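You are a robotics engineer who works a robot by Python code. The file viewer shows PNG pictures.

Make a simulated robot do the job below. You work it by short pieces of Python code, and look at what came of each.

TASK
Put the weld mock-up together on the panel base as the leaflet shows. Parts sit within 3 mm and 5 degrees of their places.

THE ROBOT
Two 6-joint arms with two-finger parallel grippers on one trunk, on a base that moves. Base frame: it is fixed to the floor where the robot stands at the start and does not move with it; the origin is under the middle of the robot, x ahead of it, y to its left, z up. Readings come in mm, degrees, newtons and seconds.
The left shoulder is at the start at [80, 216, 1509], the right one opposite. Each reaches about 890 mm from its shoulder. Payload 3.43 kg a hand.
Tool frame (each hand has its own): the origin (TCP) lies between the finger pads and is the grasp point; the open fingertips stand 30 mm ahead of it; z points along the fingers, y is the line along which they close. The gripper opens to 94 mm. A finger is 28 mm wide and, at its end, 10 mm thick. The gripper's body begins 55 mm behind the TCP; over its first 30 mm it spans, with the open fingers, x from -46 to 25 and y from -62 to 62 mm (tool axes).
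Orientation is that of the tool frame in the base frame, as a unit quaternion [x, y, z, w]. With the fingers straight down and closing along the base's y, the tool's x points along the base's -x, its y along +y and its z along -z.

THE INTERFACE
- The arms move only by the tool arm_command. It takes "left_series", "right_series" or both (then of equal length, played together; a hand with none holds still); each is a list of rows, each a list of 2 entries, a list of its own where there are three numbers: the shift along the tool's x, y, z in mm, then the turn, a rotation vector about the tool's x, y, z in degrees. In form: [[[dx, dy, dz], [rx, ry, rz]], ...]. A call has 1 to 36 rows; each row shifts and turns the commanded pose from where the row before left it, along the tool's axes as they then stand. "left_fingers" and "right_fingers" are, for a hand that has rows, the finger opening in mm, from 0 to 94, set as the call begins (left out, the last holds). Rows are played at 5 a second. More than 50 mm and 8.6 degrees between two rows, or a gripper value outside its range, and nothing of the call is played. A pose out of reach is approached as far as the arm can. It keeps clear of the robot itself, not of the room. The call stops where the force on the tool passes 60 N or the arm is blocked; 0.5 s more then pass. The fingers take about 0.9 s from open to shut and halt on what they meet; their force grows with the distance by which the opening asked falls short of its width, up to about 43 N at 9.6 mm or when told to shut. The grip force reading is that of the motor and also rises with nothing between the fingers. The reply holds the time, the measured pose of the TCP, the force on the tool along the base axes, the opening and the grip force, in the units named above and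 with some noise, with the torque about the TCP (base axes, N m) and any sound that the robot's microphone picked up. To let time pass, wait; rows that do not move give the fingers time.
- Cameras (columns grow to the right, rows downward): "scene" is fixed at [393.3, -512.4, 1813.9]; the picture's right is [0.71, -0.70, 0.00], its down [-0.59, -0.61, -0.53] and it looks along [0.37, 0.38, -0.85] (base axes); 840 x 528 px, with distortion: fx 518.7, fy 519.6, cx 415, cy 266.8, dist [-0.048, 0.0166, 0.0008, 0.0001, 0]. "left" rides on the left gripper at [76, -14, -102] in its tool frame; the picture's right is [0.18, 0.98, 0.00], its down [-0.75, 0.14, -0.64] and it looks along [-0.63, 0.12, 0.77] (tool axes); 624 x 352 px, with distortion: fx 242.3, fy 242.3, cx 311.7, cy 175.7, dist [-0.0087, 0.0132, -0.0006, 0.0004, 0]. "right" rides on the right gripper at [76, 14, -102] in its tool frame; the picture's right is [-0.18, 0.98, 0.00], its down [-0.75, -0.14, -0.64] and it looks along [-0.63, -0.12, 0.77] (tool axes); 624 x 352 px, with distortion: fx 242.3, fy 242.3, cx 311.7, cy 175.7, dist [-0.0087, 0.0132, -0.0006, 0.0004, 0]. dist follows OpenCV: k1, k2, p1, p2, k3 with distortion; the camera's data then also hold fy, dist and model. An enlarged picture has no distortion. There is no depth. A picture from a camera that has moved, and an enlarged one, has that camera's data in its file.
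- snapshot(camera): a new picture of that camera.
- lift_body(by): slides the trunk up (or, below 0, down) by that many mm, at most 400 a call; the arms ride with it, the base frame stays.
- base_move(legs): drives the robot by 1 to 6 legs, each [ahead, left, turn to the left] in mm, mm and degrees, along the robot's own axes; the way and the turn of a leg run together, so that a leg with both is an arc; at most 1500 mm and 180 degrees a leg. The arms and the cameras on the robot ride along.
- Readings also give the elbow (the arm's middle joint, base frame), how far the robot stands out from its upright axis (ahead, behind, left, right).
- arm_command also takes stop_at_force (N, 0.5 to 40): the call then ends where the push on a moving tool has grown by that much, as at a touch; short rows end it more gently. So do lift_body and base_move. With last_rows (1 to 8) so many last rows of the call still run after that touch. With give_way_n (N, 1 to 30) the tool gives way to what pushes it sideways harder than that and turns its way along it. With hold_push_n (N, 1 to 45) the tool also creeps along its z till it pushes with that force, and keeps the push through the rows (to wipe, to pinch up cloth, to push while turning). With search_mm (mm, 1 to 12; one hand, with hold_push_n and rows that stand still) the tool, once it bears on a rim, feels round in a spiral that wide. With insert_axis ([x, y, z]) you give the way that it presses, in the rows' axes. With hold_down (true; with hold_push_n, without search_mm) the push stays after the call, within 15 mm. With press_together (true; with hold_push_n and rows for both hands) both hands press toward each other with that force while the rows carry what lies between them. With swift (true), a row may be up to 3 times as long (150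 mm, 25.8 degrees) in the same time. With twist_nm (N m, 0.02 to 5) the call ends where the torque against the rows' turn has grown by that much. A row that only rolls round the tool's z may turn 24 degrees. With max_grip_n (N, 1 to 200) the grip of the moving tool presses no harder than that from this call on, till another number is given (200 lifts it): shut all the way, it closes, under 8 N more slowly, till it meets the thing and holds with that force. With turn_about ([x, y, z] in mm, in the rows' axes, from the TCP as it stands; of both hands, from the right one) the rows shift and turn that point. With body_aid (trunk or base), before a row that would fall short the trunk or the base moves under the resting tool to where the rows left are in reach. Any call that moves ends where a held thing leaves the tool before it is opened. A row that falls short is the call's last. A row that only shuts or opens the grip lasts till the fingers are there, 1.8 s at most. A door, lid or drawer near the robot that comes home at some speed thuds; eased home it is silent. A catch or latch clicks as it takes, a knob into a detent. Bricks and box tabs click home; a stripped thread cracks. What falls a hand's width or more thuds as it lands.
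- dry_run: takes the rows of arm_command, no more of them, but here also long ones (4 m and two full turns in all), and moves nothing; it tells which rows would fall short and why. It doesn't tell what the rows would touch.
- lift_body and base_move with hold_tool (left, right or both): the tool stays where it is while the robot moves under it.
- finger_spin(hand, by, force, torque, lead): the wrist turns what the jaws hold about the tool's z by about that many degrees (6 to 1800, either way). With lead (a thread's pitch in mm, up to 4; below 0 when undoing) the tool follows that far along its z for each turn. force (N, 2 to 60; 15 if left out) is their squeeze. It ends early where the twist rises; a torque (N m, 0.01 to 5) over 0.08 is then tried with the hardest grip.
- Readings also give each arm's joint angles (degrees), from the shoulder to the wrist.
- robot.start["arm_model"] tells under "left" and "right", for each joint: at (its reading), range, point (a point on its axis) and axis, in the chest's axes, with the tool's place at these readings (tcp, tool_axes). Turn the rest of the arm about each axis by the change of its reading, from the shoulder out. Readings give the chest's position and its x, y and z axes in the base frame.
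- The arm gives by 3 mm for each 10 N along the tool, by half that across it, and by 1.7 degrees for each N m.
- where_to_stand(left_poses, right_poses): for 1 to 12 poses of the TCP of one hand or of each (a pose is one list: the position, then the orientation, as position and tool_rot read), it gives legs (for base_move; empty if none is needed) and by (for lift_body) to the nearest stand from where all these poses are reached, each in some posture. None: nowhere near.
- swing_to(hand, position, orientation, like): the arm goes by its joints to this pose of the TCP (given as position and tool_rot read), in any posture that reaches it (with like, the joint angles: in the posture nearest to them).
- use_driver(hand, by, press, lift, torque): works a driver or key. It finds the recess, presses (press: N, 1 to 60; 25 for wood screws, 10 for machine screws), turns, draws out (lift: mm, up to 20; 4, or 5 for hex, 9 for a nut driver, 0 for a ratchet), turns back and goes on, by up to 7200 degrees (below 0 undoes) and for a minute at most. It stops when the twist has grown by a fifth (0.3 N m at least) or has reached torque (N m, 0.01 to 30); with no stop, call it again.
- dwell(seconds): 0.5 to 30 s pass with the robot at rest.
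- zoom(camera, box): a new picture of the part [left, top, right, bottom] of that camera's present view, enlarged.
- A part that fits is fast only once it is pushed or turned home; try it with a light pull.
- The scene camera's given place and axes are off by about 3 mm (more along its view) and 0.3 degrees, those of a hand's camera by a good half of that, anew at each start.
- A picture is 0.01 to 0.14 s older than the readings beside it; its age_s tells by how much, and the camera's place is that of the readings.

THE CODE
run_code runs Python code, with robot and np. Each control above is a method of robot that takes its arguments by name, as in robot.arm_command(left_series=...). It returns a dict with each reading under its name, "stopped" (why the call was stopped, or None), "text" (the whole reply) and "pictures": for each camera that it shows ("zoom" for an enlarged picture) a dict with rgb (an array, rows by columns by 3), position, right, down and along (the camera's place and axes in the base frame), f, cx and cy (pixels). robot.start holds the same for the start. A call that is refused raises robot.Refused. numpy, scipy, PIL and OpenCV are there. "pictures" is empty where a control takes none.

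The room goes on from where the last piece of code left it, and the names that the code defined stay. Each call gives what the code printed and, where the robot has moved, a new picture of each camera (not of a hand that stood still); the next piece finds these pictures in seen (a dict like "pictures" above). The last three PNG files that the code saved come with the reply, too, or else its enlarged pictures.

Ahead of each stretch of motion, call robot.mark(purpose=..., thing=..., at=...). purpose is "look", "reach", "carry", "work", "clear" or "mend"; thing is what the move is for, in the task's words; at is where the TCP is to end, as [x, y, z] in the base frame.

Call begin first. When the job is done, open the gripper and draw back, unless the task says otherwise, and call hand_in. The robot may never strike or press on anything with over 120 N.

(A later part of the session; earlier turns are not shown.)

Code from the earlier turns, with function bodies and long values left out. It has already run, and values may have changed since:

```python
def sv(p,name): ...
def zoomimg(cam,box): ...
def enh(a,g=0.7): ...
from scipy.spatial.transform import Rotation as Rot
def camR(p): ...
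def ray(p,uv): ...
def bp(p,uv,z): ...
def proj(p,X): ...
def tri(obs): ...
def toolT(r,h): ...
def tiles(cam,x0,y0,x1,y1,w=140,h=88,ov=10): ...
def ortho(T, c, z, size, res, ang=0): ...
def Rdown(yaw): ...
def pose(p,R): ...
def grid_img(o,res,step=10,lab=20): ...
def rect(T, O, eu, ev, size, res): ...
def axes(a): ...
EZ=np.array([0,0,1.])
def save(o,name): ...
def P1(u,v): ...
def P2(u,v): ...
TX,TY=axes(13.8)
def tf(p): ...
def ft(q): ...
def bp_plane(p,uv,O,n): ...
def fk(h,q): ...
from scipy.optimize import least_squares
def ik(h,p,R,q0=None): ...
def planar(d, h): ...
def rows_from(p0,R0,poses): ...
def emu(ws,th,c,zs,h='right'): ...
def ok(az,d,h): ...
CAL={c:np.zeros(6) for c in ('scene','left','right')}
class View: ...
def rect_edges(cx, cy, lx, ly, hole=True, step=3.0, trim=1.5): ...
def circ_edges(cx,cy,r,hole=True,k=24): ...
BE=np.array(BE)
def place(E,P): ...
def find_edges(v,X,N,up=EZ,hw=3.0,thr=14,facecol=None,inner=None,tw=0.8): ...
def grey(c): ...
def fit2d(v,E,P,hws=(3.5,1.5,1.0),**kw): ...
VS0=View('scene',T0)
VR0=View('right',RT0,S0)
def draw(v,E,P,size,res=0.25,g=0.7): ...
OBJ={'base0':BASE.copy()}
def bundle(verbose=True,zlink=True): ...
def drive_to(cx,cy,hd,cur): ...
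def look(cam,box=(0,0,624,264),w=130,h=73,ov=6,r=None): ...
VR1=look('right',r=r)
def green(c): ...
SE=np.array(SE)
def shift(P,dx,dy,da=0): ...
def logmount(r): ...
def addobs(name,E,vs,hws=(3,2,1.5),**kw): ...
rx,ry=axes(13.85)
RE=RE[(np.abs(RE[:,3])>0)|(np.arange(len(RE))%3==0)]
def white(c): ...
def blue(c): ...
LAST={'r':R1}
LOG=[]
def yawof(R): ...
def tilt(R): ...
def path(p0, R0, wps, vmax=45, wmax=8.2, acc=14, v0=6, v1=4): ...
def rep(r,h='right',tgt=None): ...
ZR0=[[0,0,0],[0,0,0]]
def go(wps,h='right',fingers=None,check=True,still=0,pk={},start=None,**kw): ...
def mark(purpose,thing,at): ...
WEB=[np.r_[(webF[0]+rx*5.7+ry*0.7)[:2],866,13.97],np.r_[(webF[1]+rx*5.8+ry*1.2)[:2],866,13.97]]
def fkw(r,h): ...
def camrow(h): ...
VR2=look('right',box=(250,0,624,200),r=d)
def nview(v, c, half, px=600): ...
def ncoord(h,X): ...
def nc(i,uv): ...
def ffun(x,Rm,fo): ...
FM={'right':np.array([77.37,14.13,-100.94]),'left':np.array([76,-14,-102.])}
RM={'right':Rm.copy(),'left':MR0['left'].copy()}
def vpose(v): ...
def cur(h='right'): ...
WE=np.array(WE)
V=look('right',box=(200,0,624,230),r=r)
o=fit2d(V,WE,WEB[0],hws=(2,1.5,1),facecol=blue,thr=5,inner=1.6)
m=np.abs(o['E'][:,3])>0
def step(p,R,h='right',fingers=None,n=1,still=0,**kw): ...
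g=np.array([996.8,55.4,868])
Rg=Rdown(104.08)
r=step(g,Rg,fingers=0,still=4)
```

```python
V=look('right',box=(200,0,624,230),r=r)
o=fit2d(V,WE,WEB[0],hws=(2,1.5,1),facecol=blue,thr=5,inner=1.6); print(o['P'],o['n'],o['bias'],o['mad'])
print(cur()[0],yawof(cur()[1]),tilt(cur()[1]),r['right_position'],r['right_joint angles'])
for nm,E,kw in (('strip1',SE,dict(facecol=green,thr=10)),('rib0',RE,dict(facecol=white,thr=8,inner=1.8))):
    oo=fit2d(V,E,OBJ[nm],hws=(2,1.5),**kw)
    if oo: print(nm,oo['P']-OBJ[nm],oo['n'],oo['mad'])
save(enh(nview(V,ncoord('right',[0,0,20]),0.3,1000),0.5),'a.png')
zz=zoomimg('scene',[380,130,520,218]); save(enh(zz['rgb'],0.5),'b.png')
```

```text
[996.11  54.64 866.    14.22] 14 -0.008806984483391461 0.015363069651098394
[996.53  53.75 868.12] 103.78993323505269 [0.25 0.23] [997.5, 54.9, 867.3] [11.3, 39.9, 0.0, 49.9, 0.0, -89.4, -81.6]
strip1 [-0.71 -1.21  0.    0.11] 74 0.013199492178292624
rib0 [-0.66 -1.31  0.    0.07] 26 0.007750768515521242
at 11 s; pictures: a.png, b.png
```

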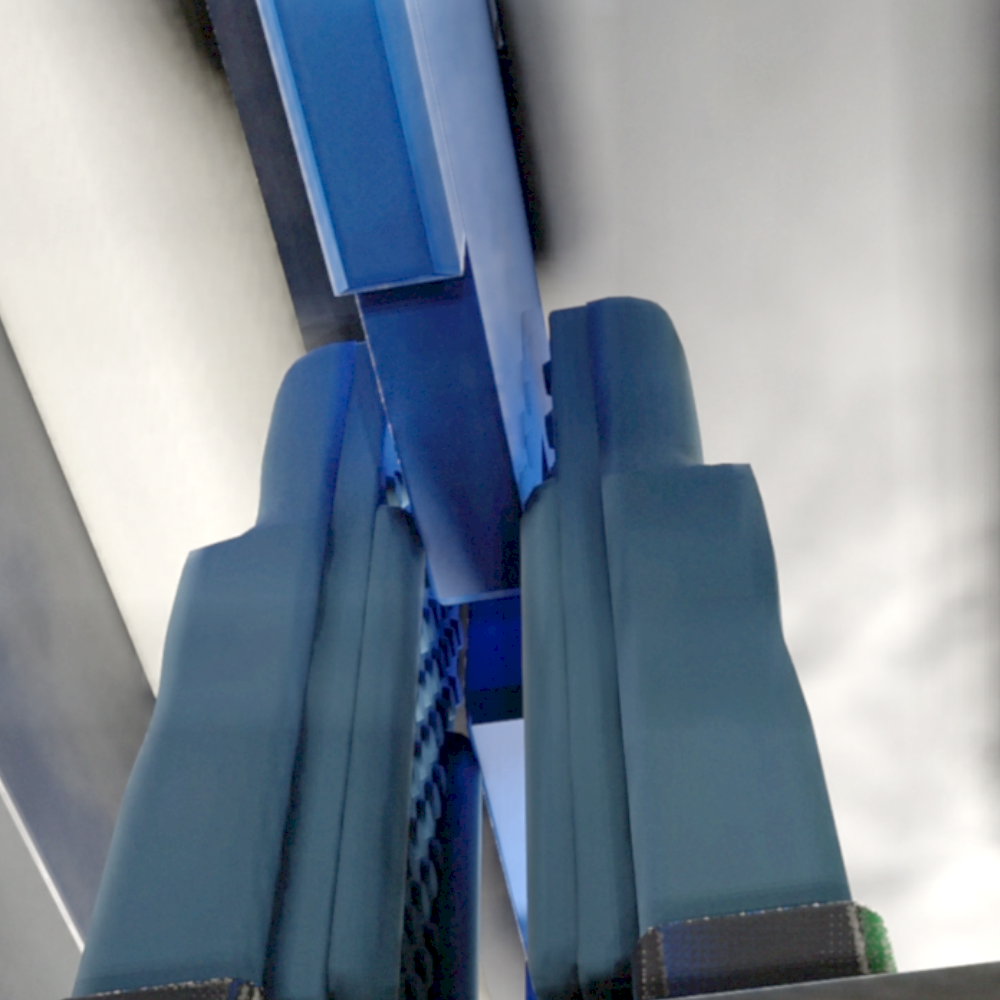

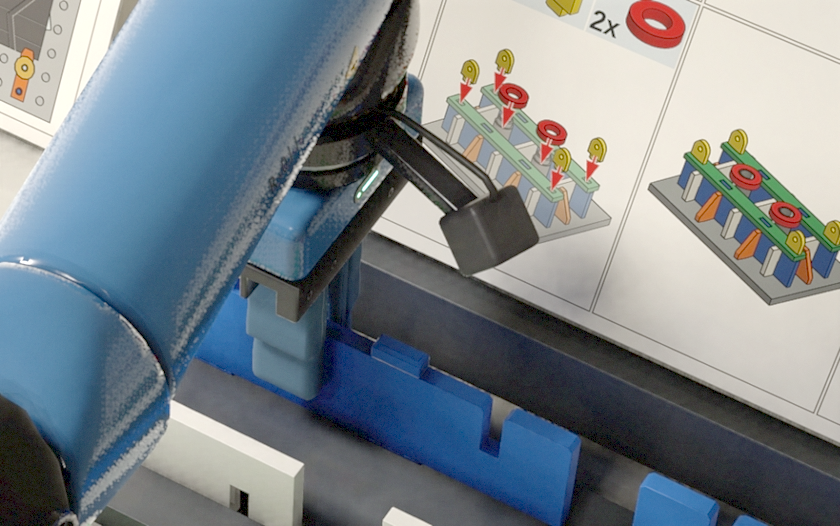

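```python
MODELS={'base':(BE,dict(facecol=grey)),'strip':(SE,dict(facecol=green,thr=10)),'rib':(RE,dict(facecol=white,thr=8,inner=1.8)),'web':(WE,dict(facecol=blue,thr=5,inner=1.6))}
def model(nm): return MODELS[nm.rstrip('0123456789')]
def pose_v(s,cal=None):
    c=(cal or CAL)[s.cam]+getattr(s,'dv',0)
    return s.p0+s.R0.T@c[:3], Rot.from_rotvec(c[3:],degrees=True).as_matrix()@s.R0
View.pose=pose_v
def pnp(v,names,sig=(1.5,0.3),hws=((3,2),(1.2,)),verbose=True):
    v.dv=np.zeros(6)
    for hw in hws:
        ob=[]
        for nm in names:
            E,kw=model(nm); o=fit2d(v,E,OBJ[nm],hws=hw,**kw)
            if o and o['n']>=10: o['obj']=nm; ob.append(o)
        if not ob: print('pnp: nothing seen'); return []
        def rs(x):
            v.dv=x[:6]; out=[]
            for o,b in zip(ob,x[6:]):
                P=OBJ[o['obj']]; Y=v.hit(o['dc'],P[:3],EZ); X,N=place(o['E'],P); out.append(((Y-X)*N).sum(1)-b)
            return out
        def f(x):
            r=np.concatenate(rs(x))/0.1
            return np.r_[np.sign(r)*np.sqrt(np.log1p(r*r))*0.6,x[:3]/sig[0],x[3:6]/sig[1],x[6:]/0.1]
        x=np.r_[v.dv,np.zeros(len(ob))]
        x=least_squares(lambda x:np.r_[np.concatenate(rs(x)),x[:3]/sig[0]*.3,x[3:6]/sig[1]*.3,x[6:]*3],x,loss='soft_l1',f_scale=0.3).x
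        s=least_squares(f,x); res=rs(s.x); v.dv=s.x[:6]
    if verbose:
        print('pnp',[(o['obj'],o['n'],round(float(np.median(np.abs(q))),3)) for o,q in zip(ob,res)],'dv',v.dv,'sd',np.sqrt(np.diag(np.linalg.inv(s.jac.T@s.jac)))[:6])
        if v.cam!='scene':
            p,R=vpose(v); print('   TCP',p,'yaw %.2f'%yawof(R),tilt(R))
    return ob
for v,nms in ((V,['strip1','rib0']),(VR2,['strip1','rib0','base0']),(VR1,['strip1','rib0','rib1','rib2']),(VR0,['strip1','base0'])):
    pnp(v,nms); t,R=toolT(v.r,'right'); print('   reading',t,'yaw %.2f'%yawof(R),tilt(R)); v.dv=np.zeros(6)
    p,R=vpose(v); print('   given',p,'yaw %.2f'%yawof(R),tilt(R))
```

```text
pnp [('strip1', 74, 0.016), ('rib0', 26, 0.016)] dv [-0.48  1.09  0.61 -0.05  0.12  0.01] sd [0.11 0.43 0.46 0.06 0.06 0.1 ]
   TCP [997.2   54.94 868.3 ] yaw 103.72 [0.35 0.19]
   reading [997.5  54.9 867.3] yaw 103.81 [0.3 0.2]
   given [996.53  53.75 868.12] yaw 103.79 [0.25 0.23]
pnp [('strip1', 75, 0.019), ('rib0', 34, 0.02), ('base0', 97, 0.028)] dv [-0.1  -0.36 -0.64  0.02  0.03 -0.03] sd [0.12 0.26 0.28 0.04 0.03 0.02]
   TCP [ 999.05   54.1  1013.33] yaw 103.76 [-0.12 -0.2 ]
   reading [1000.4   52.7 1013.1] yaw 103.81 [-0.14 -0.18]
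   given [ 998.84   54.74 1013.04] yaw 103.81 [-0.12 -0.22]
pnp [('strip1', 144, 0.056), ('rib0', 23, 0.054), ('rib1', 38, 0.014), ('rib2', 30, 0.014)] dv [ 0.64  0.82  0.14 -0.09  0.07 -0.  ] sd [0.35 0.61 0.37 0.11 0.05 0.02]
   TCP [ 910.22  -90.46 1077.22] yaw 33.42 [0.12 0.02]
   reading [ 910.2  -91.8 1074.9] yaw 33.61 [0.22 0.07]
   given [ 909.88  -91.11 1076.91] yaw 33.47 [0.18 0.11]
pnp [('strip1', 78, 0.037), ('base0', 205, 0.035)] dv [-0.31 -0.82  0.78  0.   -0.07  0.09] sd [0.18 0.21 0.25 0.02 0.02 0.01]
   TCP [ 496.49 -400.9  1075.84] yaw -0.14 [ 0.16 -0.05]
   reading [ 495.8 -401.3 1074.5] yaw -0.00 [ 0.   -0.11]
   given [ 496.64 -400.77 1076.96] yaw -0.25 [ 0.16 -0.05]
at 11 s; pictures: none, as the robot has not moved
```

```python
c=ncoord('right',[0,0,20])
def tool_ray(n,h='right'): return RM[h].T@np.r_[n,1]
for nm,uv in dict(tipA=(365,343),railA0=(380,505),railA1=(408,512),railA2=(423,548),tipB=(550,311),railB0=(556,477),railB1=(528,492),railB2=(521,520),stepB=(750,464),outerB=(700,462),outtip=(670,315),mid=(785,650),top=(848,900)).items():
    d=tool_ray(c+(np.array(uv)-500)*0.6/1000); print(nm,FM['right']+d*(14-FM['right'][0])/d[0])
```

```text
tipA [14.   -9.37 30.1 ]
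railA0 [14.   -6.5   3.46]
railA1 [14.   -4.32  1.9 ]
railA2 [14.   -3.02 -3.12]
tipB [14.    6.75 30.29]
railB0 [14.    6.6   3.54]
railB1 [14.    4.52  2.09]
railB2 [14.    3.98 -1.45]
stepB [14.   20.41  1.25]
outerB [14.   16.99  2.54]
outtip [14.   16.64 25.91]
mid [ 14.    20.07 -20.34]
top [ 14.    20.54 -41.45]
at 11 s; pictures: none, as the robot has not moved
```

```python
def rel(d,h='right',rot=(0,0,0),fingers=None,n=1,pre=0,still=0,**kw):
    p0,R0=cur(h); d=np.array(d,float); rv=np.array(rot,float)
    P=[(p0+d*k/n,Rot.from_rotvec(rv*k/n,degrees=True).as_matrix()@R0) for k in range(1,n+1)]
    a={h+'_series':[ZR0]*pre+rows_from(p0,R0,P)+[ZR0]*still}; a.update(kw)
    if fingers is not None: a[h+'_fingers']=fingers
    return rep(robot.arm_command(**a),h,P[-1])
def grip(w=0,h='right',**kw):
    return rep(robot.arm_command(**{h+'_series':[ZR0],h+'_fingers':w},**kw),h)
mark('mend','blue web',[997,55,873])
r=rel([-0.2,0.3,5],fingers=18,pre=2)
r=grip()
```

```text
t=12.3 stop=None p=[996.91  56.33 871.41] yaw=103.78 tilt=[0.29 0.22] F=[-0.3 -0.2 -0.6] Tq=[-0.02 -0.03  0.03] open=17.8 grip=0.1 err=[ 0.58  2.28 -1.72] [-0.01 -0.04 -0.01]
   | right joints allow a turn about the tool's z of: [250.0, -90.0]
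t=13.5 stop=None p=[997.05  56.31 871.09] yaw=103.77 tilt=[0.26 0.21] F=[0.3 0.2 0.7] Tq=[ 0.08  0.04 -0.01] open=7.4 grip=42.9
   | right joints allow a turn about the tool's z of: [250.0, -90.0]
at 14 s; pictures: scene, right
```

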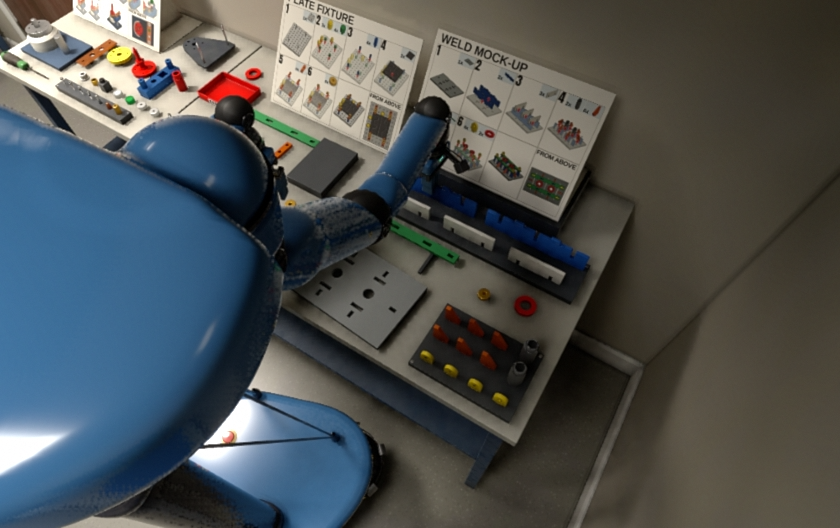

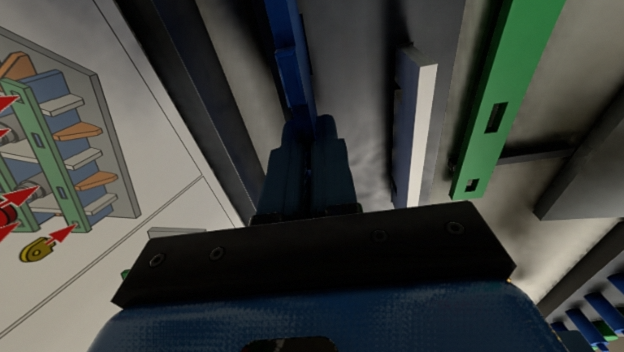

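```python
V=look('right',box=(200,0,624,230),r=r)
pnp(V,['strip1','rib0']); t,R=toolT(r,'right'); print('   reading',t,'yaw %.2f'%yawof(R),tilt(R))
o=fit2d(V,WE,WEB[0],hws=(2,1.5,1),facecol=blue,thr=5,inner=1.6); print(o['P'],o['n'],o['bias'],o['mad'])
save(draw(V,WE,o['P'],(200,40),0.14,0.5),'a.png')
save(enh(nview(V,ncoord('right',[15,0,20]),0.45,1000),0.5),'b.png')
```

```text
pnp [('strip1', 77, 0.018), ('rib0', 28, 0.021)] dv [ 0.12  0.51 -1.23 -0.04  0.04 -0.04] sd [0.1  0.44 0.43 0.06 0.06 0.1 ]
   TCP [997.03  55.83 872.3 ] yaw 103.72 [0.26 0.16]
   reading [998.6  55.4 870.6] yaw 103.81 [0.3 0.2]
Traceback (most recent call last):
  File "code37", line 4, in <module>
    o=fit2d(V,WE,WEB[0],hws=(2,1.5,1),facecol=blue,thr=5,inner=1.6); print(o['P'],o['n'],o['bias'],o['mad'])
                                                                           ~^^^^^
TypeError: 'NoneType' object is not subscriptable
at 14 s; pictures: 458_zoom.png, 459_zoom.png, 460_zoom.png
```

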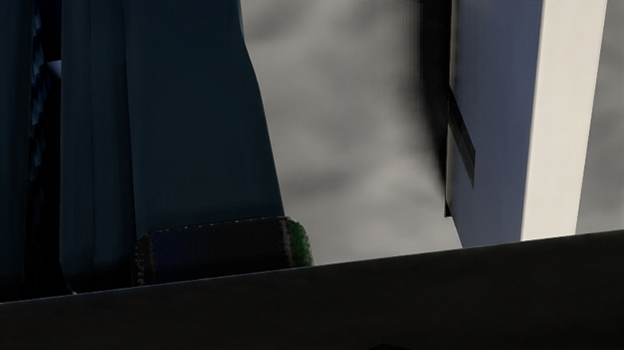

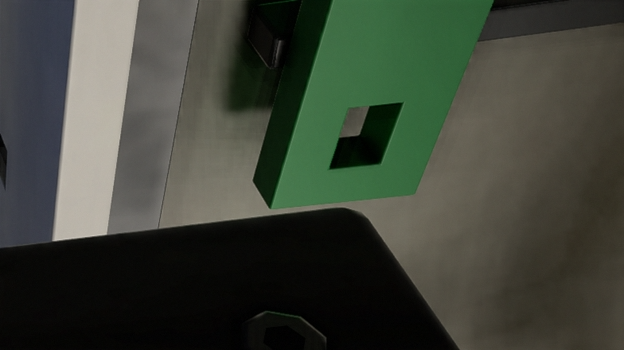

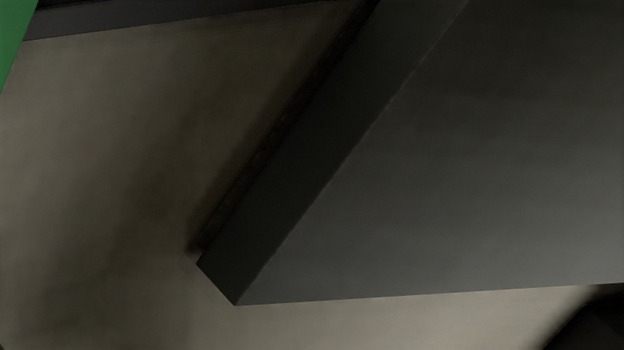

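```python
def blue(c): return c[2]>1.6*c[0]+4 and c[2]>20
def green(c): return c[1]>1.2*c[0] and c[1]>25
def grey(c): return c.mean()>45 and (c.max()-c.min())<0.22*c.mean()
def white(c): return c.mean()>70 and (c.max()-c.min())<0.25*c.mean()
MODELS={'base':(BE,dict(facecol=grey,thr=10)),'strip':(SE,dict(facecol=green,thr=8)),'rib':(RE,dict(facecol=white,thr=8,inner=1.8)),'web':(WE,dict(facecol=blue,thr=5,inner=1.6))}
def Rtilt(tx,ty): return Rot.from_rotvec([ty,-tx,0],degrees=True).as_matrix()
CMD={'right':(np.array([997.0,55.7,872.6]),Rtilt(0.05,0.1)@Rdown(103.95)),'left':None}
print(tilt(CMD['right'][1]))
def send(P,h='right',fingers=None,check=True,pre=0,still=0,**kw):
    p0,R0=CMD[h]; rows=[ZR0]*pre+rows_from(p0,R0,P)+[ZR0]*still
    assert len(rows)<=36,len(rows)
    if check:
        tx=robot.dry_run(**{h+'_series':rows})['text']
        assert 'every row is in reach' in tx,tx
    a={h+'_series':rows}; a.update(kw)
    if fingers is not None: a[h+'_fingers']=fingers
    r=robot.arm_command(**a); print(len(rows),'rows',end=' ')
    if P: CMD[h]=(np.array(P[-1][0],float),P[-1][1])
    rep(r,h)
    if r['stopped']: CMD[h]=cur(h); print('   CMD reset')
    return r
def cur(h='right'):
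    p=robot.snapshot(camera=h)['pictures'][h]; v=View.__new__(View); v.cam=h; v.p0=np.array(p['position'],float); v.R0=camR(p)
    p1,R1_=vpose(v); p2,R2=toolT(LAST['r'],h)
    return (p1+p2+RB[h])/2, Rot.from_matrix([R1_,R2]).mean().as_matrix()
RB={'right':np.array([-0.6,0.6,1.2]),'left':np.zeros(3)}
def rep(r,h='right'):
    LAST['r']=r; LOG.append(r); p,R=cur(h)
    print('t=%.1f stop=%s p=%s yaw=%.2f tilt=%s F=%s Tq=%s open=%.1f grip=%.1f'%(r['time'],r['stopped'],p,yawof(R),tilt(R),np.array(r[h+'_wrist_force']),np.array(r[h+'_torque']),r[h+'_opening'],r[h+'_gripper_force']),
      '' if CMD[h] is None else 'vs cmd %s %s'%(p-CMD[h][0],Rot.from_matrix(R@CMD[h][1].T).as_rotvec(degrees=True)))
    for ln in r['text'].split('\n'):
        if not any(ln.startswith(k) for k in ('time','left_','right_','trunk travel','robot x','stands','chest','right joints allow','left joints allow')): print('   |',ln)
    return r
def go(wps,h='right',pk={},**kw): return send(path(*CMD[h],wps,**pk),h,**kw)
def lin(p,R=None,n=1,h='right'):
    p0,R0=CMD[h]; R=R0 if R is None else R; dR=Rot.from_matrix(R0.T@R).as_rotvec()
    return [(p0+(np.array(p)-p0)*k/n,R0@Rot.from_rotvec(dR*k/n).as_matrix()) for k in range(1,n+1)]
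def onbase(x,y,z,B=None):
    B=OBJ[BN] if B is None else B; ex,ey=axes(B[3]); return B[:3]+ex*x+ey*y+EZ*z
BN='base0'
p0,R0=CMD['right']; Rt=Rdown(OBJ[BN][3]+90)
tg=onbase(-40,0.35,56.5+10+4)
print(tg,tf(tg))
q=tf(p0)
mark('carry','blue web',onbase(-40,0.35,56.5))
r=go([(p0+[0,0,15],R0,0),(p0+[0,0,61],None,22),(ft([900,-181,932]),None,30),(ft([800,-176,899]),None,40),(ft([700,-170,888]),Rt,30),(tg,Rt,0)],still=2)
print(r['right_joint angles'])
```

```text
[0.05 0.1 ]
[659.55  -5.84 885.38] [ 639.12 -163.    885.38]
15 rows t=16.6 stop=None p=[660.42  -7.3  886.26] yaw=99.70 tilt=[0.14 0.09] F=[ 0.1  0.9 -0.9] Tq=[-0.02  0.04  0.01] open=7.3 grip=43.2 vs cmd [ 0.87 -1.46  0.89] [ 0.09 -0.14  0.03]
[-4.9, -14.3, 0.0, 126.5, -0.1, -112.1, -61.3]
at 17 s; pictures: scene, right
```

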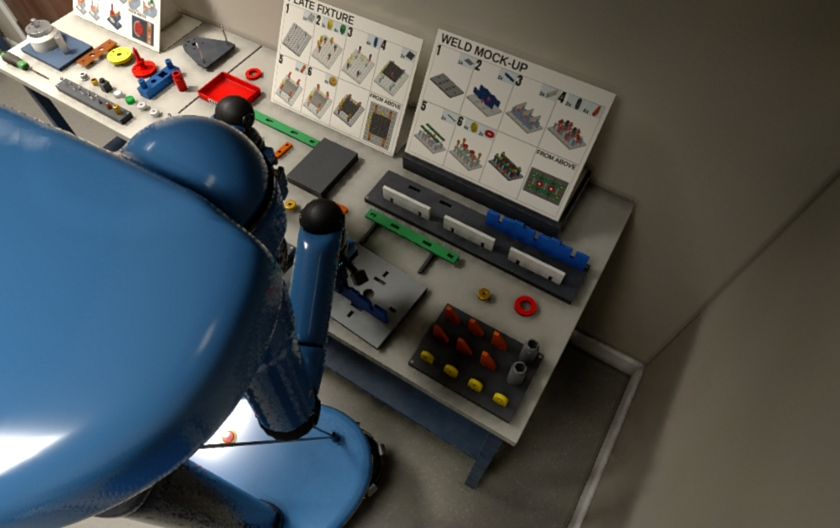

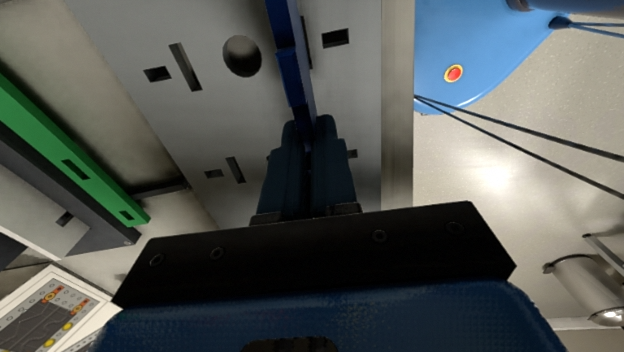

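```python
V=look('right',box=(0,0,420,240),r=r)
ob=pnp(V,['base0','strip1'])
p,R=vpose(V); B=OBJ[BN]; ex,ey=axes(B[3])
def inbase(p,B=None):
    B=OBJ[BN] if B is None else B; ex,ey=axes(B[3]); d=np.array(p)-B[:3]; return np.array([d@ex,d@ey,d[2]])
print('TCP in base',inbase(p),'tab',inbase(p+R[:,2]*66),'yaw',yawof(R)-90-B[3])
o=draw(V,BE,B,(200,200),0.2,0.5); save(o,'a.png')
VS=look('scene',box=(300,250,430,345),w=140,h=88); 
o1=grid_img(enh(VS.rect(onbase(-44,-70,25),-ey,EZ,(160,100),0.14),0.5),0.14); save(o1,'b.png')
save(enh(nview(V,ncoord('right',[45,0,60]),0.3,900),0.5),'c.png')
```

```text
pnp [('base0', 115, 0.032), ('strip1', 76, 0.014)] dv [ 0.19  0.9  -0.25 -0.03  0.08  0.06] sd [0.08 0.1  0.11 0.02 0.02 0.02]
   TCP [660.53  -7.02 886.26] yaw 99.74 [0.15 0.04]
TCP in base [-39.23  -0.97  71.38] tab [-39.05  -0.95   5.38] yaw 0.07281114001444422
at 17 s; pictures: a.png, b.png, c.png
```

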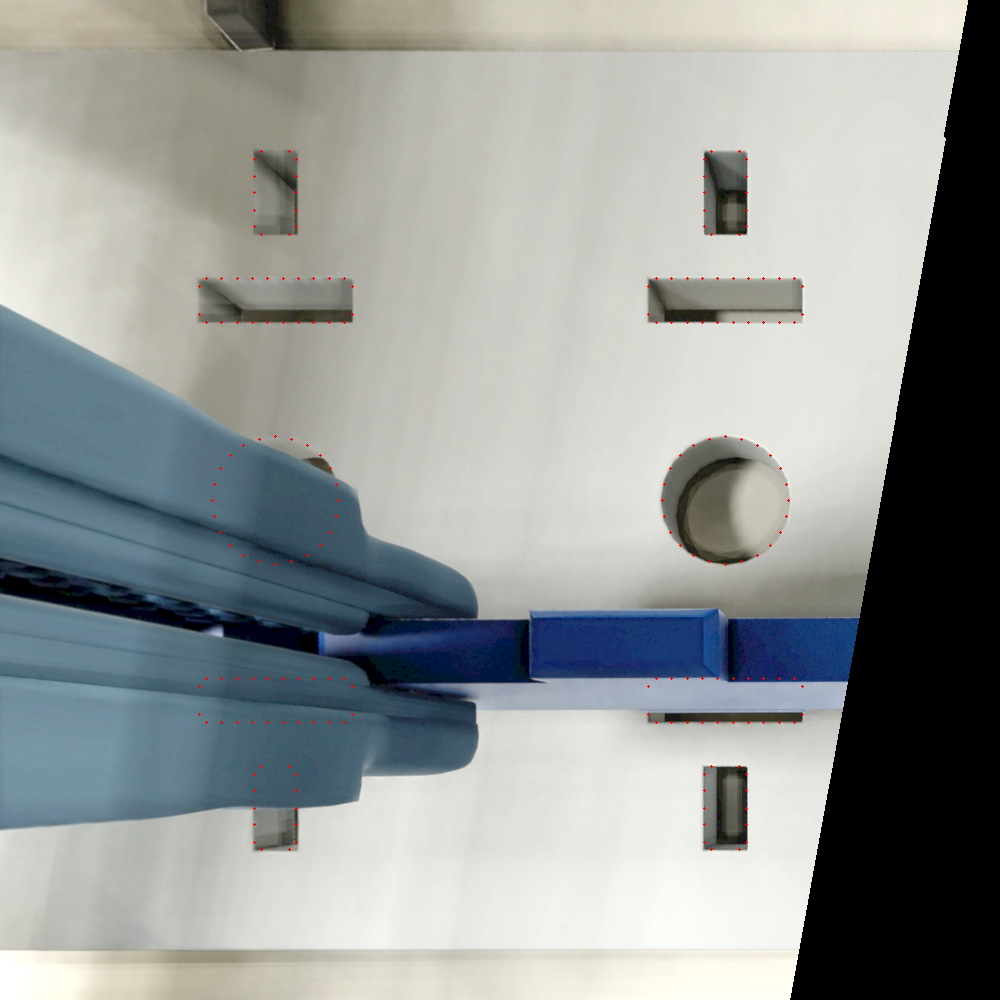

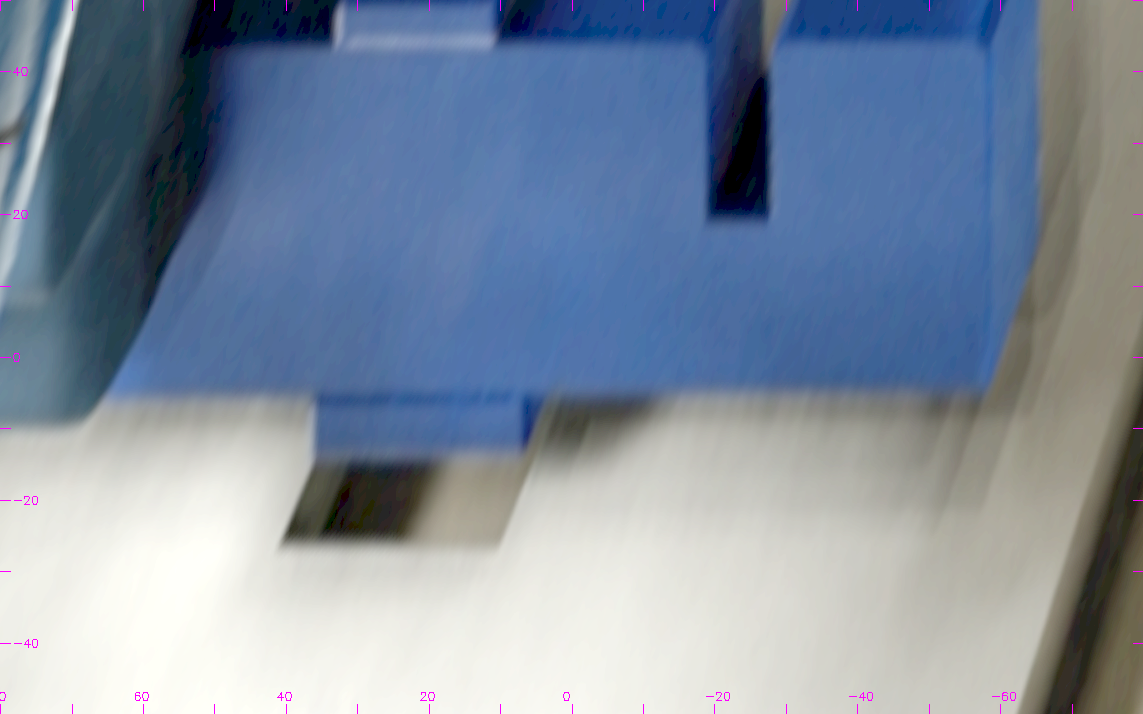

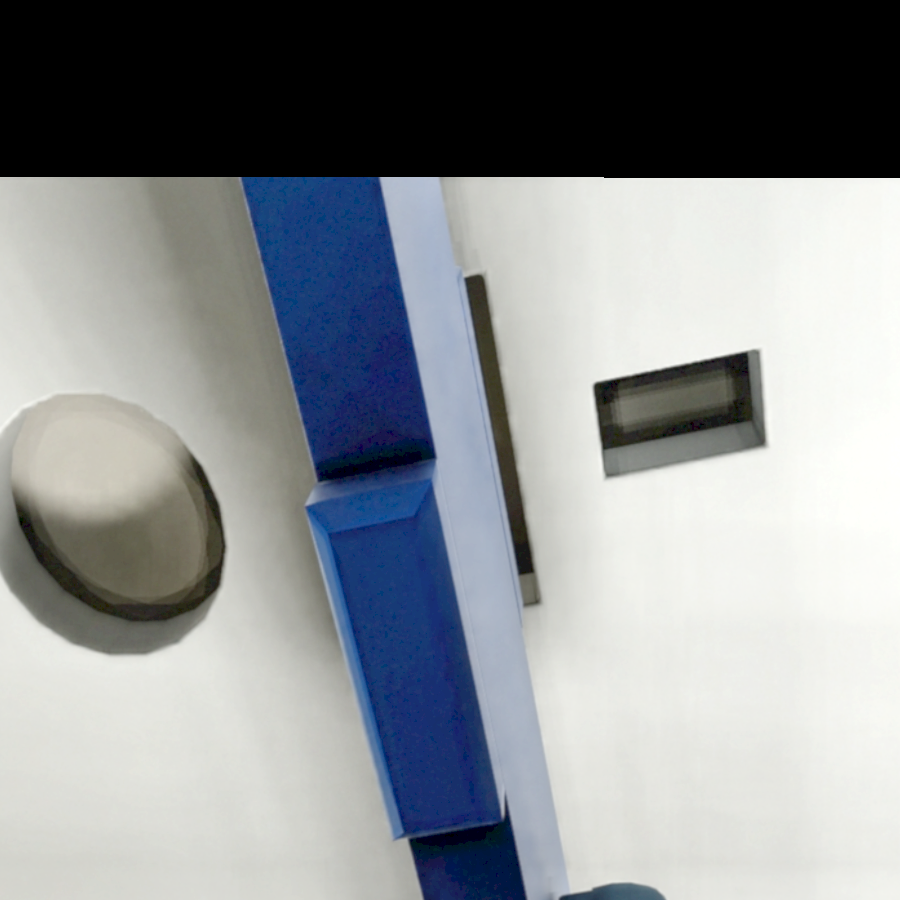

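```python
V2=look('right',box=(250,0,354,100),w=104,h=59,r=r); V2.dv=V.dv
a=grid_img(enh(V2.rect(onbase(-40,-45,7),-ey,ex,(50,22),0.04),0.5),0.04,step=2,lab=4)
b=grid_img(enh(V2.rect(onbase(-39,-45,65.1),-ey,ex,(50,14),0.04),0.35),0.04,step=2,lab=4)
c_=grid_img(enh(V2.rect(onbase(-39,-45,71.5),-ey,ex,(50,14),0.04),0.35),0.04,step=2,lab=4)
save(np.vstack([a,b,c_]),'a.png')
```

```text
at 17 s; pictures: a.png
```

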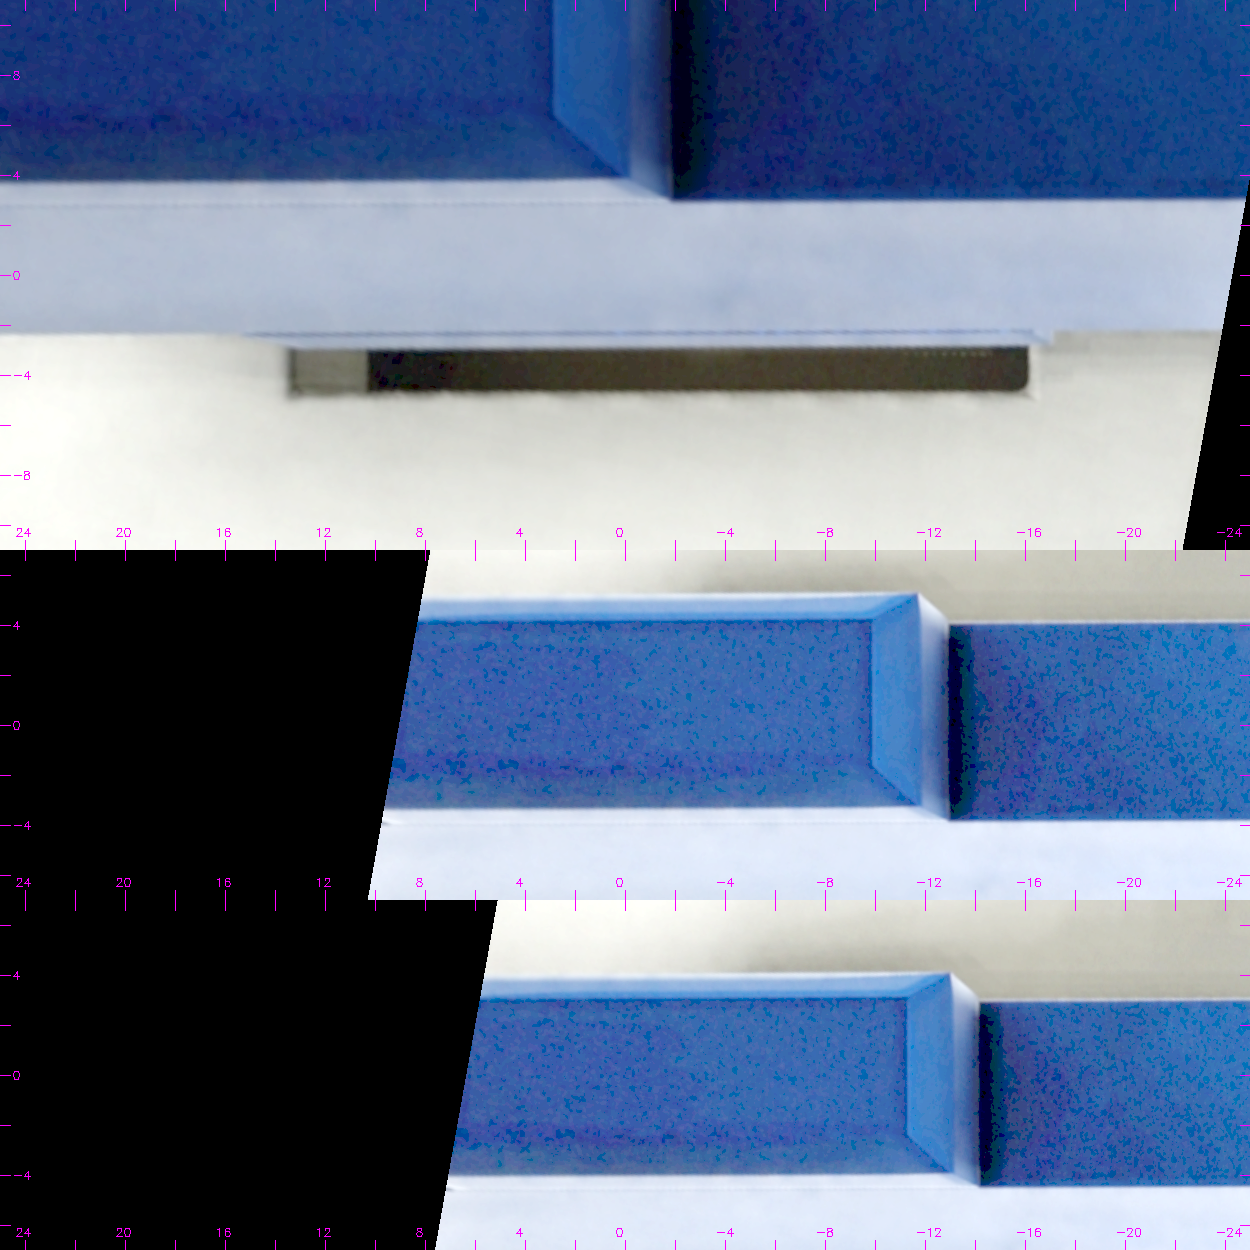

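```python
def insert(dxy,depth,dyaw=0,first=2.0,h='right',stepmm=3,force=12,dtilt=(0,0),**kw):
    p0,R0=CMD[h]; ex,ey=axes(OBJ[BN][3]); R=Rtilt(*dtilt)@Rot.from_euler('z',dyaw,degrees=True).as_matrix()@R0
    p1=p0+ex*dxy[0]+ey*dxy[1]-EZ*first
    n=int(np.ceil((depth-first)/stepmm))
    P=[(p1,R)]+[(p1-EZ*(depth-first)*k/n,R) for k in range(1,n+1)]
    return send(P,h,stop_at_force=force,still=2,**kw)
r=insert((-1.1,2.1),15.1+0.8,dyaw=-0.1)
```

```text
8 rows t=18.4 stop=None p=[659.17  -5.8  870.25] yaw=99.62 tilt=[0.52 0.16] F=[ 3.1 -1.8  1.4] Tq=[ 0.25 -0.16 -0.14] open=7.3 grip=42.9 vs cmd [ 1.05 -1.84  0.77] [ 0.16 -0.52  0.05]
at 18 s; pictures: scene, right
```

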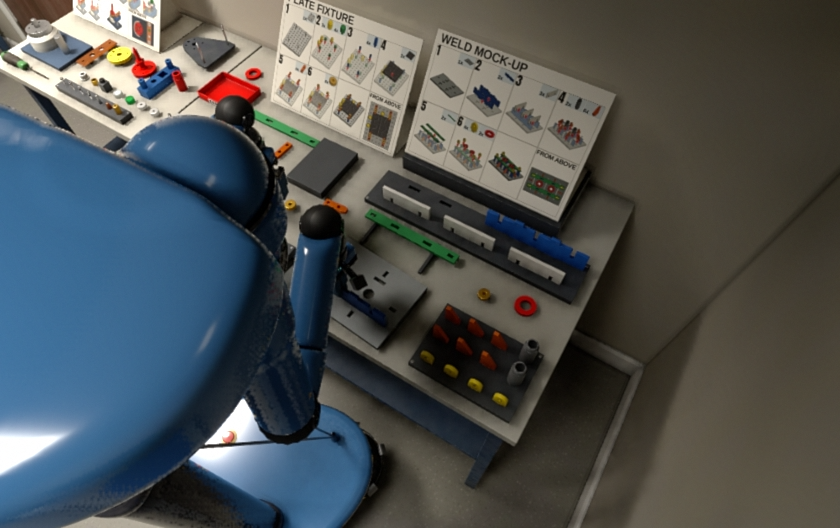

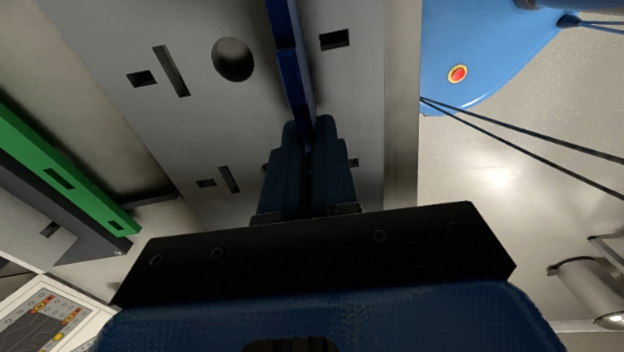

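```python
def where(r,names=None,box=(0,0,470,240),h='right'):
    V=look(h,box=box,r=r); pnp(V,names or [BN]); p,R=vpose(V)
    print('   in base',inbase(p),'yaw',round(yawof(R)-OBJ[BN][3],2)); return V
V=where(r)
for nm in ('strip1',):
    E,kw=model(nm); oo=fit2d(V,E,OBJ[nm],hws=(2,1.5),**kw); print(nm,oo['P']-OBJ[nm],oo['n'])
VS=look('scene',box=(300,250,430,345),w=140,h=88)
save(grid_img(enh(VS.rect(onbase(-44,-70,25),-ey,EZ,(160,100),0.14),0.5),0.14),'b.png')
```

```text
pnp [('base0', 104, 0.031)] dv [ 0.71  0.85  0.55 -0.    0.    0.03] sd [0.25 0.22 0.13 0.06 0.07 0.05]
   TCP [658.56  -5.   870.21] yaw 99.60 [0.51 0.18]
   in base [-40.84   1.35  55.33] yaw 89.93
strip1 [ 0.11  0.19  0.   -0.  ] 72
at 18 s; pictures: b.png
```

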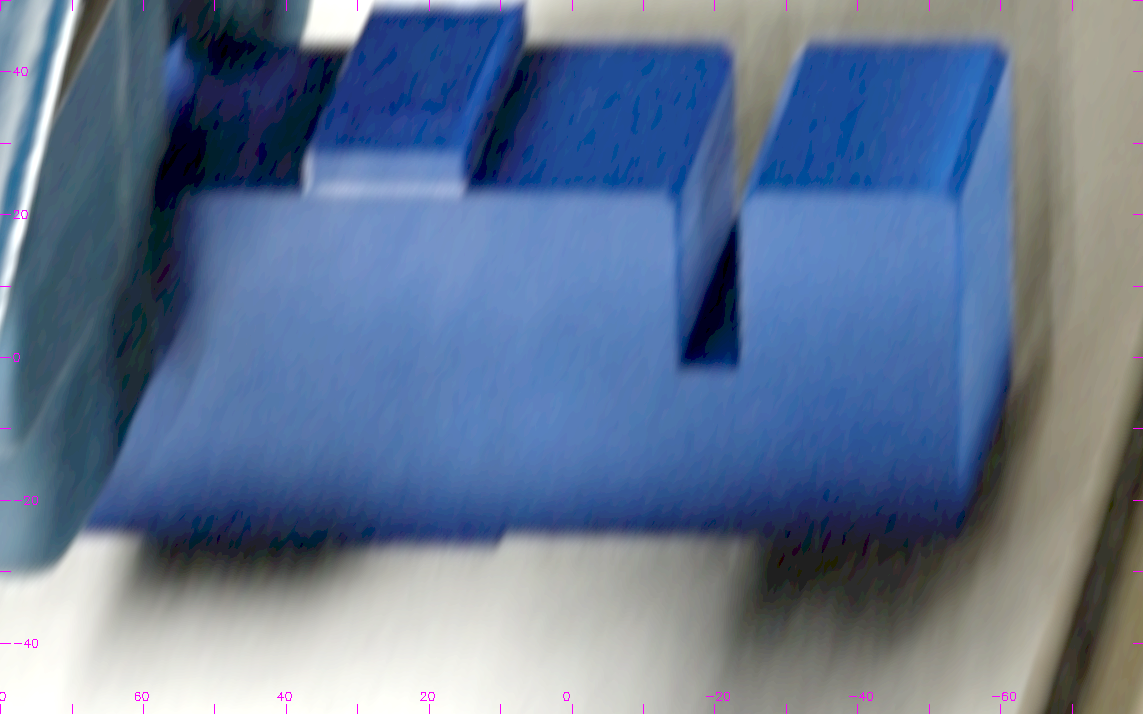

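```python
pnp(VR1,['strip1','rib0','rib1','rib2'],verbose=False); pnp(VS0,['base0','strip1','rib0','rib1','rib2'],sig=(1,0.05))
for v in (VS0,VR1):
    o=fit2d(v,WE,shift(WEB[1],-0.6,1.8),hws=(2,1.5,1),facecol=blue,thr=5,inner=1.6); print(o['P'],o['n'],o['bias'],o['mad'])
WEB[1]=o['P'].copy()
OFF=np.array([0.7,-1.0,0.8])   # true minus commanded, so far
def Rlean(R,deg,d=None):
    d=TX if d is None else d
    return Rot.from_rotvec(np.cross(d,EZ)*deg,degrees=True).as_matrix()@R
p0,R0=CMD['right']; g=WEB[1][:3]+[0,0,7]-np.array([0,0.3,0]); Rg=Rdown(WEB[1][3]+90); print(tilt(Rlean(R0,5)))
P=path(p0,R0,[(p0+[0,0,16],R0,0),(p0+[0,0,44],Rlean(R0,5),15),(ft([800,-310,918]),Rlean(Rg,6),40),(g+[0,0,48],Rg,25),(g,Rg,0)])
print(len(P),robot.dry_run(right_series=rows_from(p0,R0,P))['text'])
mark('clear','blue web',p0+[0,0,40])
r=send([],fingers=28,still=1,check=False)
mark('reach','blue web',g)
r=send(P,still=1)
V=where(r,['rib1','rib2'],box=(0,0,624,240))
o=fit2d(V,WE,WEB[1],hws=(2,1.5,1),facecol=blue,thr=5,inner=1.6); print(o['P'],o['n'],o['bias'],o['mad'])
save(draw(V,WE,o['P'],(200,40),0.14,0.5),'a.png')
```

```text
pnp [('base0', 228, 0.054), ('strip1', 144, 0.032), ('rib0', 38, 0.023), ('rib1', 38, 0.025), ('rib2', 38, 0.016)] dv [-0.37  0.25  0.06 -0.01 -0.02  0.  ] sd [0.46 0.31 0.14 0.02 0.02 0.01]
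[1064.92 -215.78  866.     13.96] 114 -0.08679657050470631 0.06641093288075378
[1065.1  -218.26  866.     13.91] 111 0.02039926875111354 0.028855791902930354
[4.85 1.19]
17 every row is in reach
1 rows t=19.6 stop=None p=[659.36  -5.74 869.97] yaw=99.61 tilt=[0.53 0.05] F=[-0.9  0.1 -0.2] Tq=[0.02 0.   0.02] open=28.4 grip=0.1 vs cmd [ 1.25 -1.78  0.49] [ 0.05 -0.53  0.04]
18 rows t=23.5 stop=None p=[1066.16 -220.23  871.31] yaw=104.00 tilt=[-0.01  0.03] F=[-0.2  0.1  0.5] Tq=[-0.02  0.    0.01] open=28.4 grip=0.0 vs cmd [ 1.07 -1.66 -1.69] [0.03 0.01 0.09]
pnp [('rib2', 28, 0.03)] dv [ 1.08 -0.84 -1.43 -0.15 -0.18 -0.02] sd [0.78 0.77 1.34 0.24 0.21 0.21]
   TCP [1065.05 -222.57  871.17] yaw 103.97 [-0.16 -0.1 ]
   in base [ 323.33 -281.4    56.29] yaw 94.3
[1063.89 -220.23  866.     14.01] 46 0.3936229199102038 0.06590819117892385
at 23 s; pictures: scene, right, a.png
```

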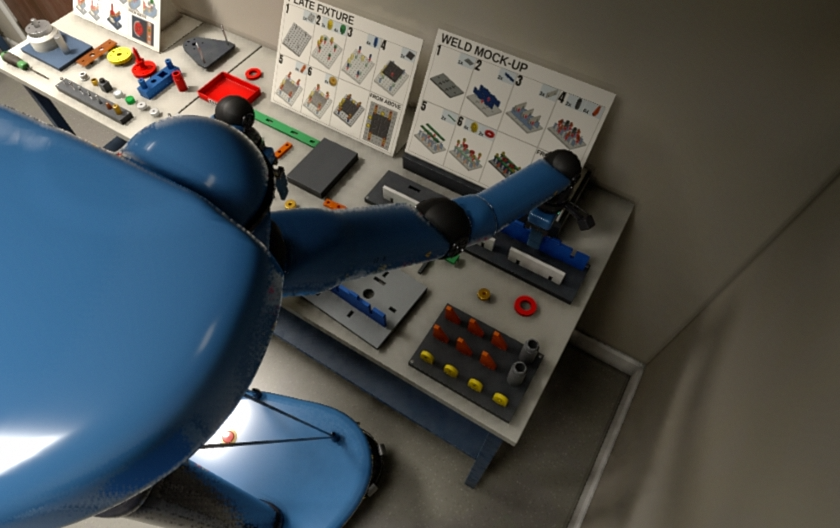

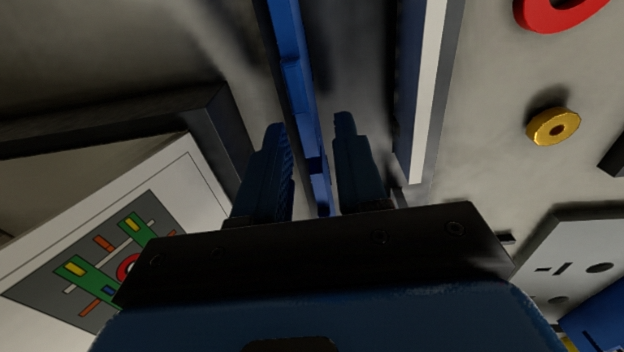

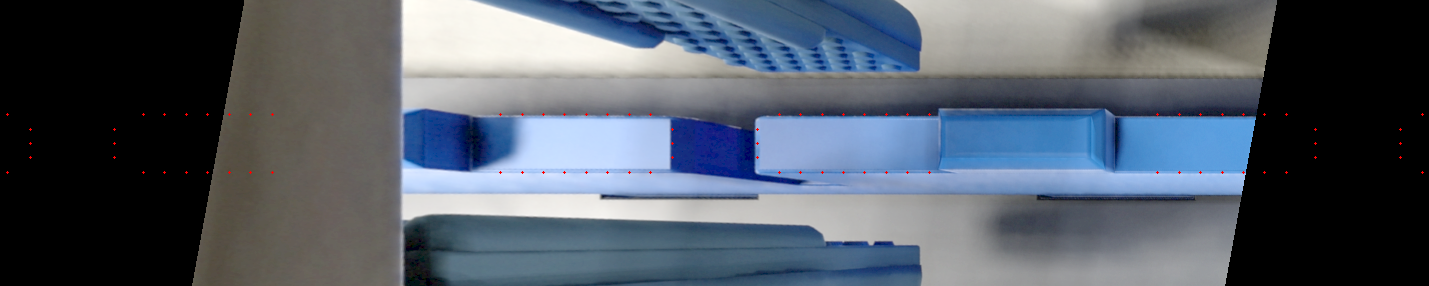

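```python
WEB[1]=np.array([1064.9,-215.8,866,13.96])
p0,R0=CMD['right']
r=send(lin(p0+rx*-0.55+ry*2.0+EZ*1.5),fingers=0,still=5,check=False)
assert r['right_opening']<8.5
p0,R0=CMD['right']; Rt=Rdown(OBJ[BN][3]+90)
tg=onbase(40,0.4,56.5+10+3.5)-OFF
mark('carry','blue web',onbase(40,0,56.5))
r=go([(p0+[0,0,15],R0,0),(p0+[0,0,61],None,22),(ft([895,-400,933]),None,30),(ft([800,-260,903]),None,40),(ft([745,-190,890]),Rt,20),(tg,Rt,0)],still=2)
V=where(r,[BN,'strip1'])
```

```text
6 rows t=24.7 stop=None p=[1064.95 -216.77  873.27] yaw=104.08 tilt=[-0.04  0.04] F=[1.  0.3 0.6] Tq=[0.02 0.04 0.01] open=7.6 grip=43.0 vs cmd [ 0.87 -0.02 -1.23] [0.04 0.04 0.16]
16 rows t=28.0 stop=None p=[736.77   7.54 883.3 ] yaw=99.80 tilt=[-0.08  0.02] F=[-0.1  0.3 -0.9] Tq=[ 0.02 -0.02  0.01] open=7.6 grip=43.0 vs cmd [-0.94 -1.1  -0.78] [0.02 0.08 0.13]
pnp [('base0', 69, 0.052), ('strip1', 109, 0.027)] dv [-0.06  0.46  0.8  -0.04 -0.02 -0.  ] sd [0.14 0.09 0.07 0.02 0.03 0.02]
   TCP [736.57   8.38 883.51] yaw 99.80 [-0.1   0.07]
   in base [38.31  1.43 68.64] yaw 90.13
at 28 s; pictures: scene, right, 552_zoom.png, 553_zoom.png, 554_zoom.png
```

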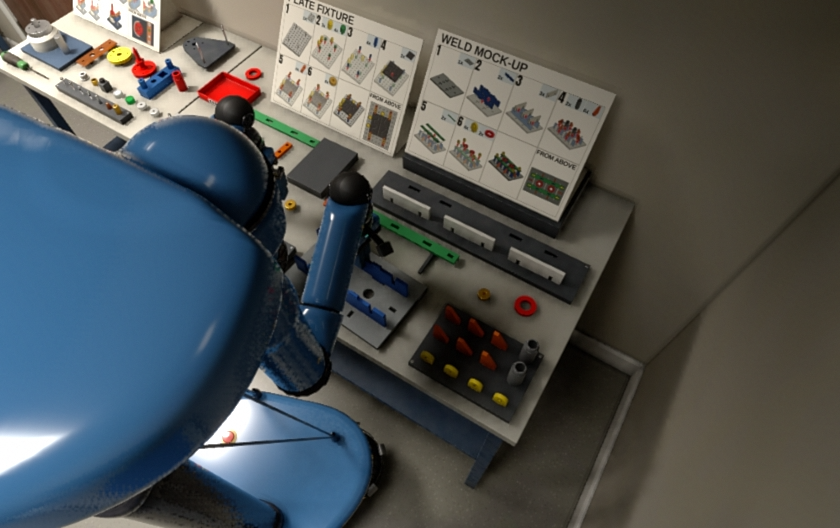

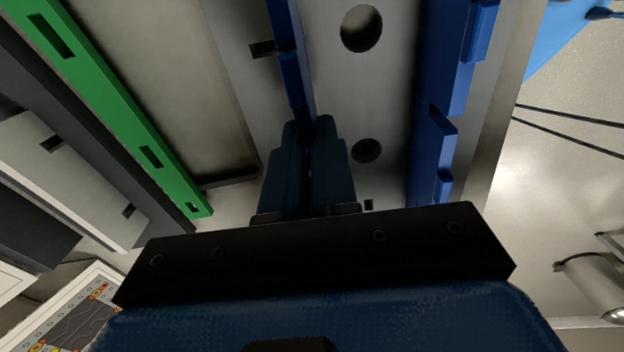

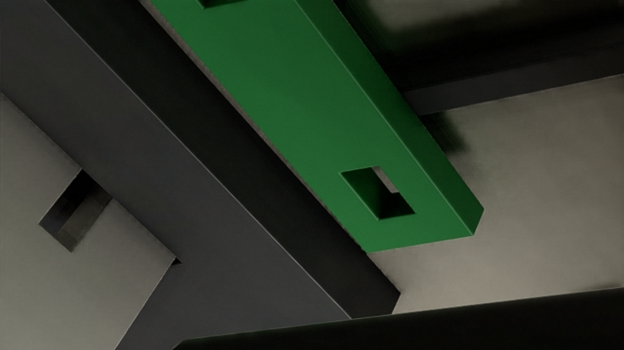

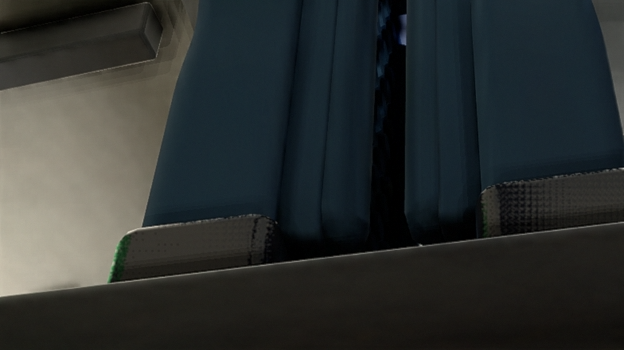

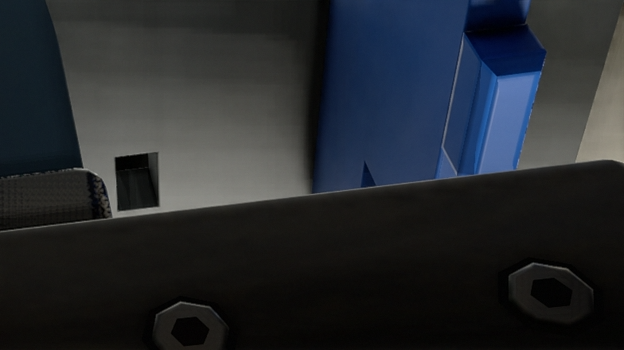

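```python
V2=look('right',box=(250,0,354,100),w=104,h=59,r=r); V2.dv=V.dv
a=grid_img(enh(V2.rect(onbase(40,-45,3.5),-ey,ex,(50,22),0.04),0.5),0.04,step=2,lab=4)
b=grid_img(enh(V2.rect(onbase(40,-45,61.6),-ey,ex,(50,14),0.04),0.35),0.04,step=2,lab=4)
save(np.vstack([a,b]),'a.png')
VS=look('scene',box=(330,240,440,320),w=110,h=70)
save(grid_img(enh(VS.rect(onbase(34.4,-70,25),-ey,EZ,(160,100),0.14),0.5),0.14),'b.png')
```

```text
at 28 s; pictures: a.png, b.png
```

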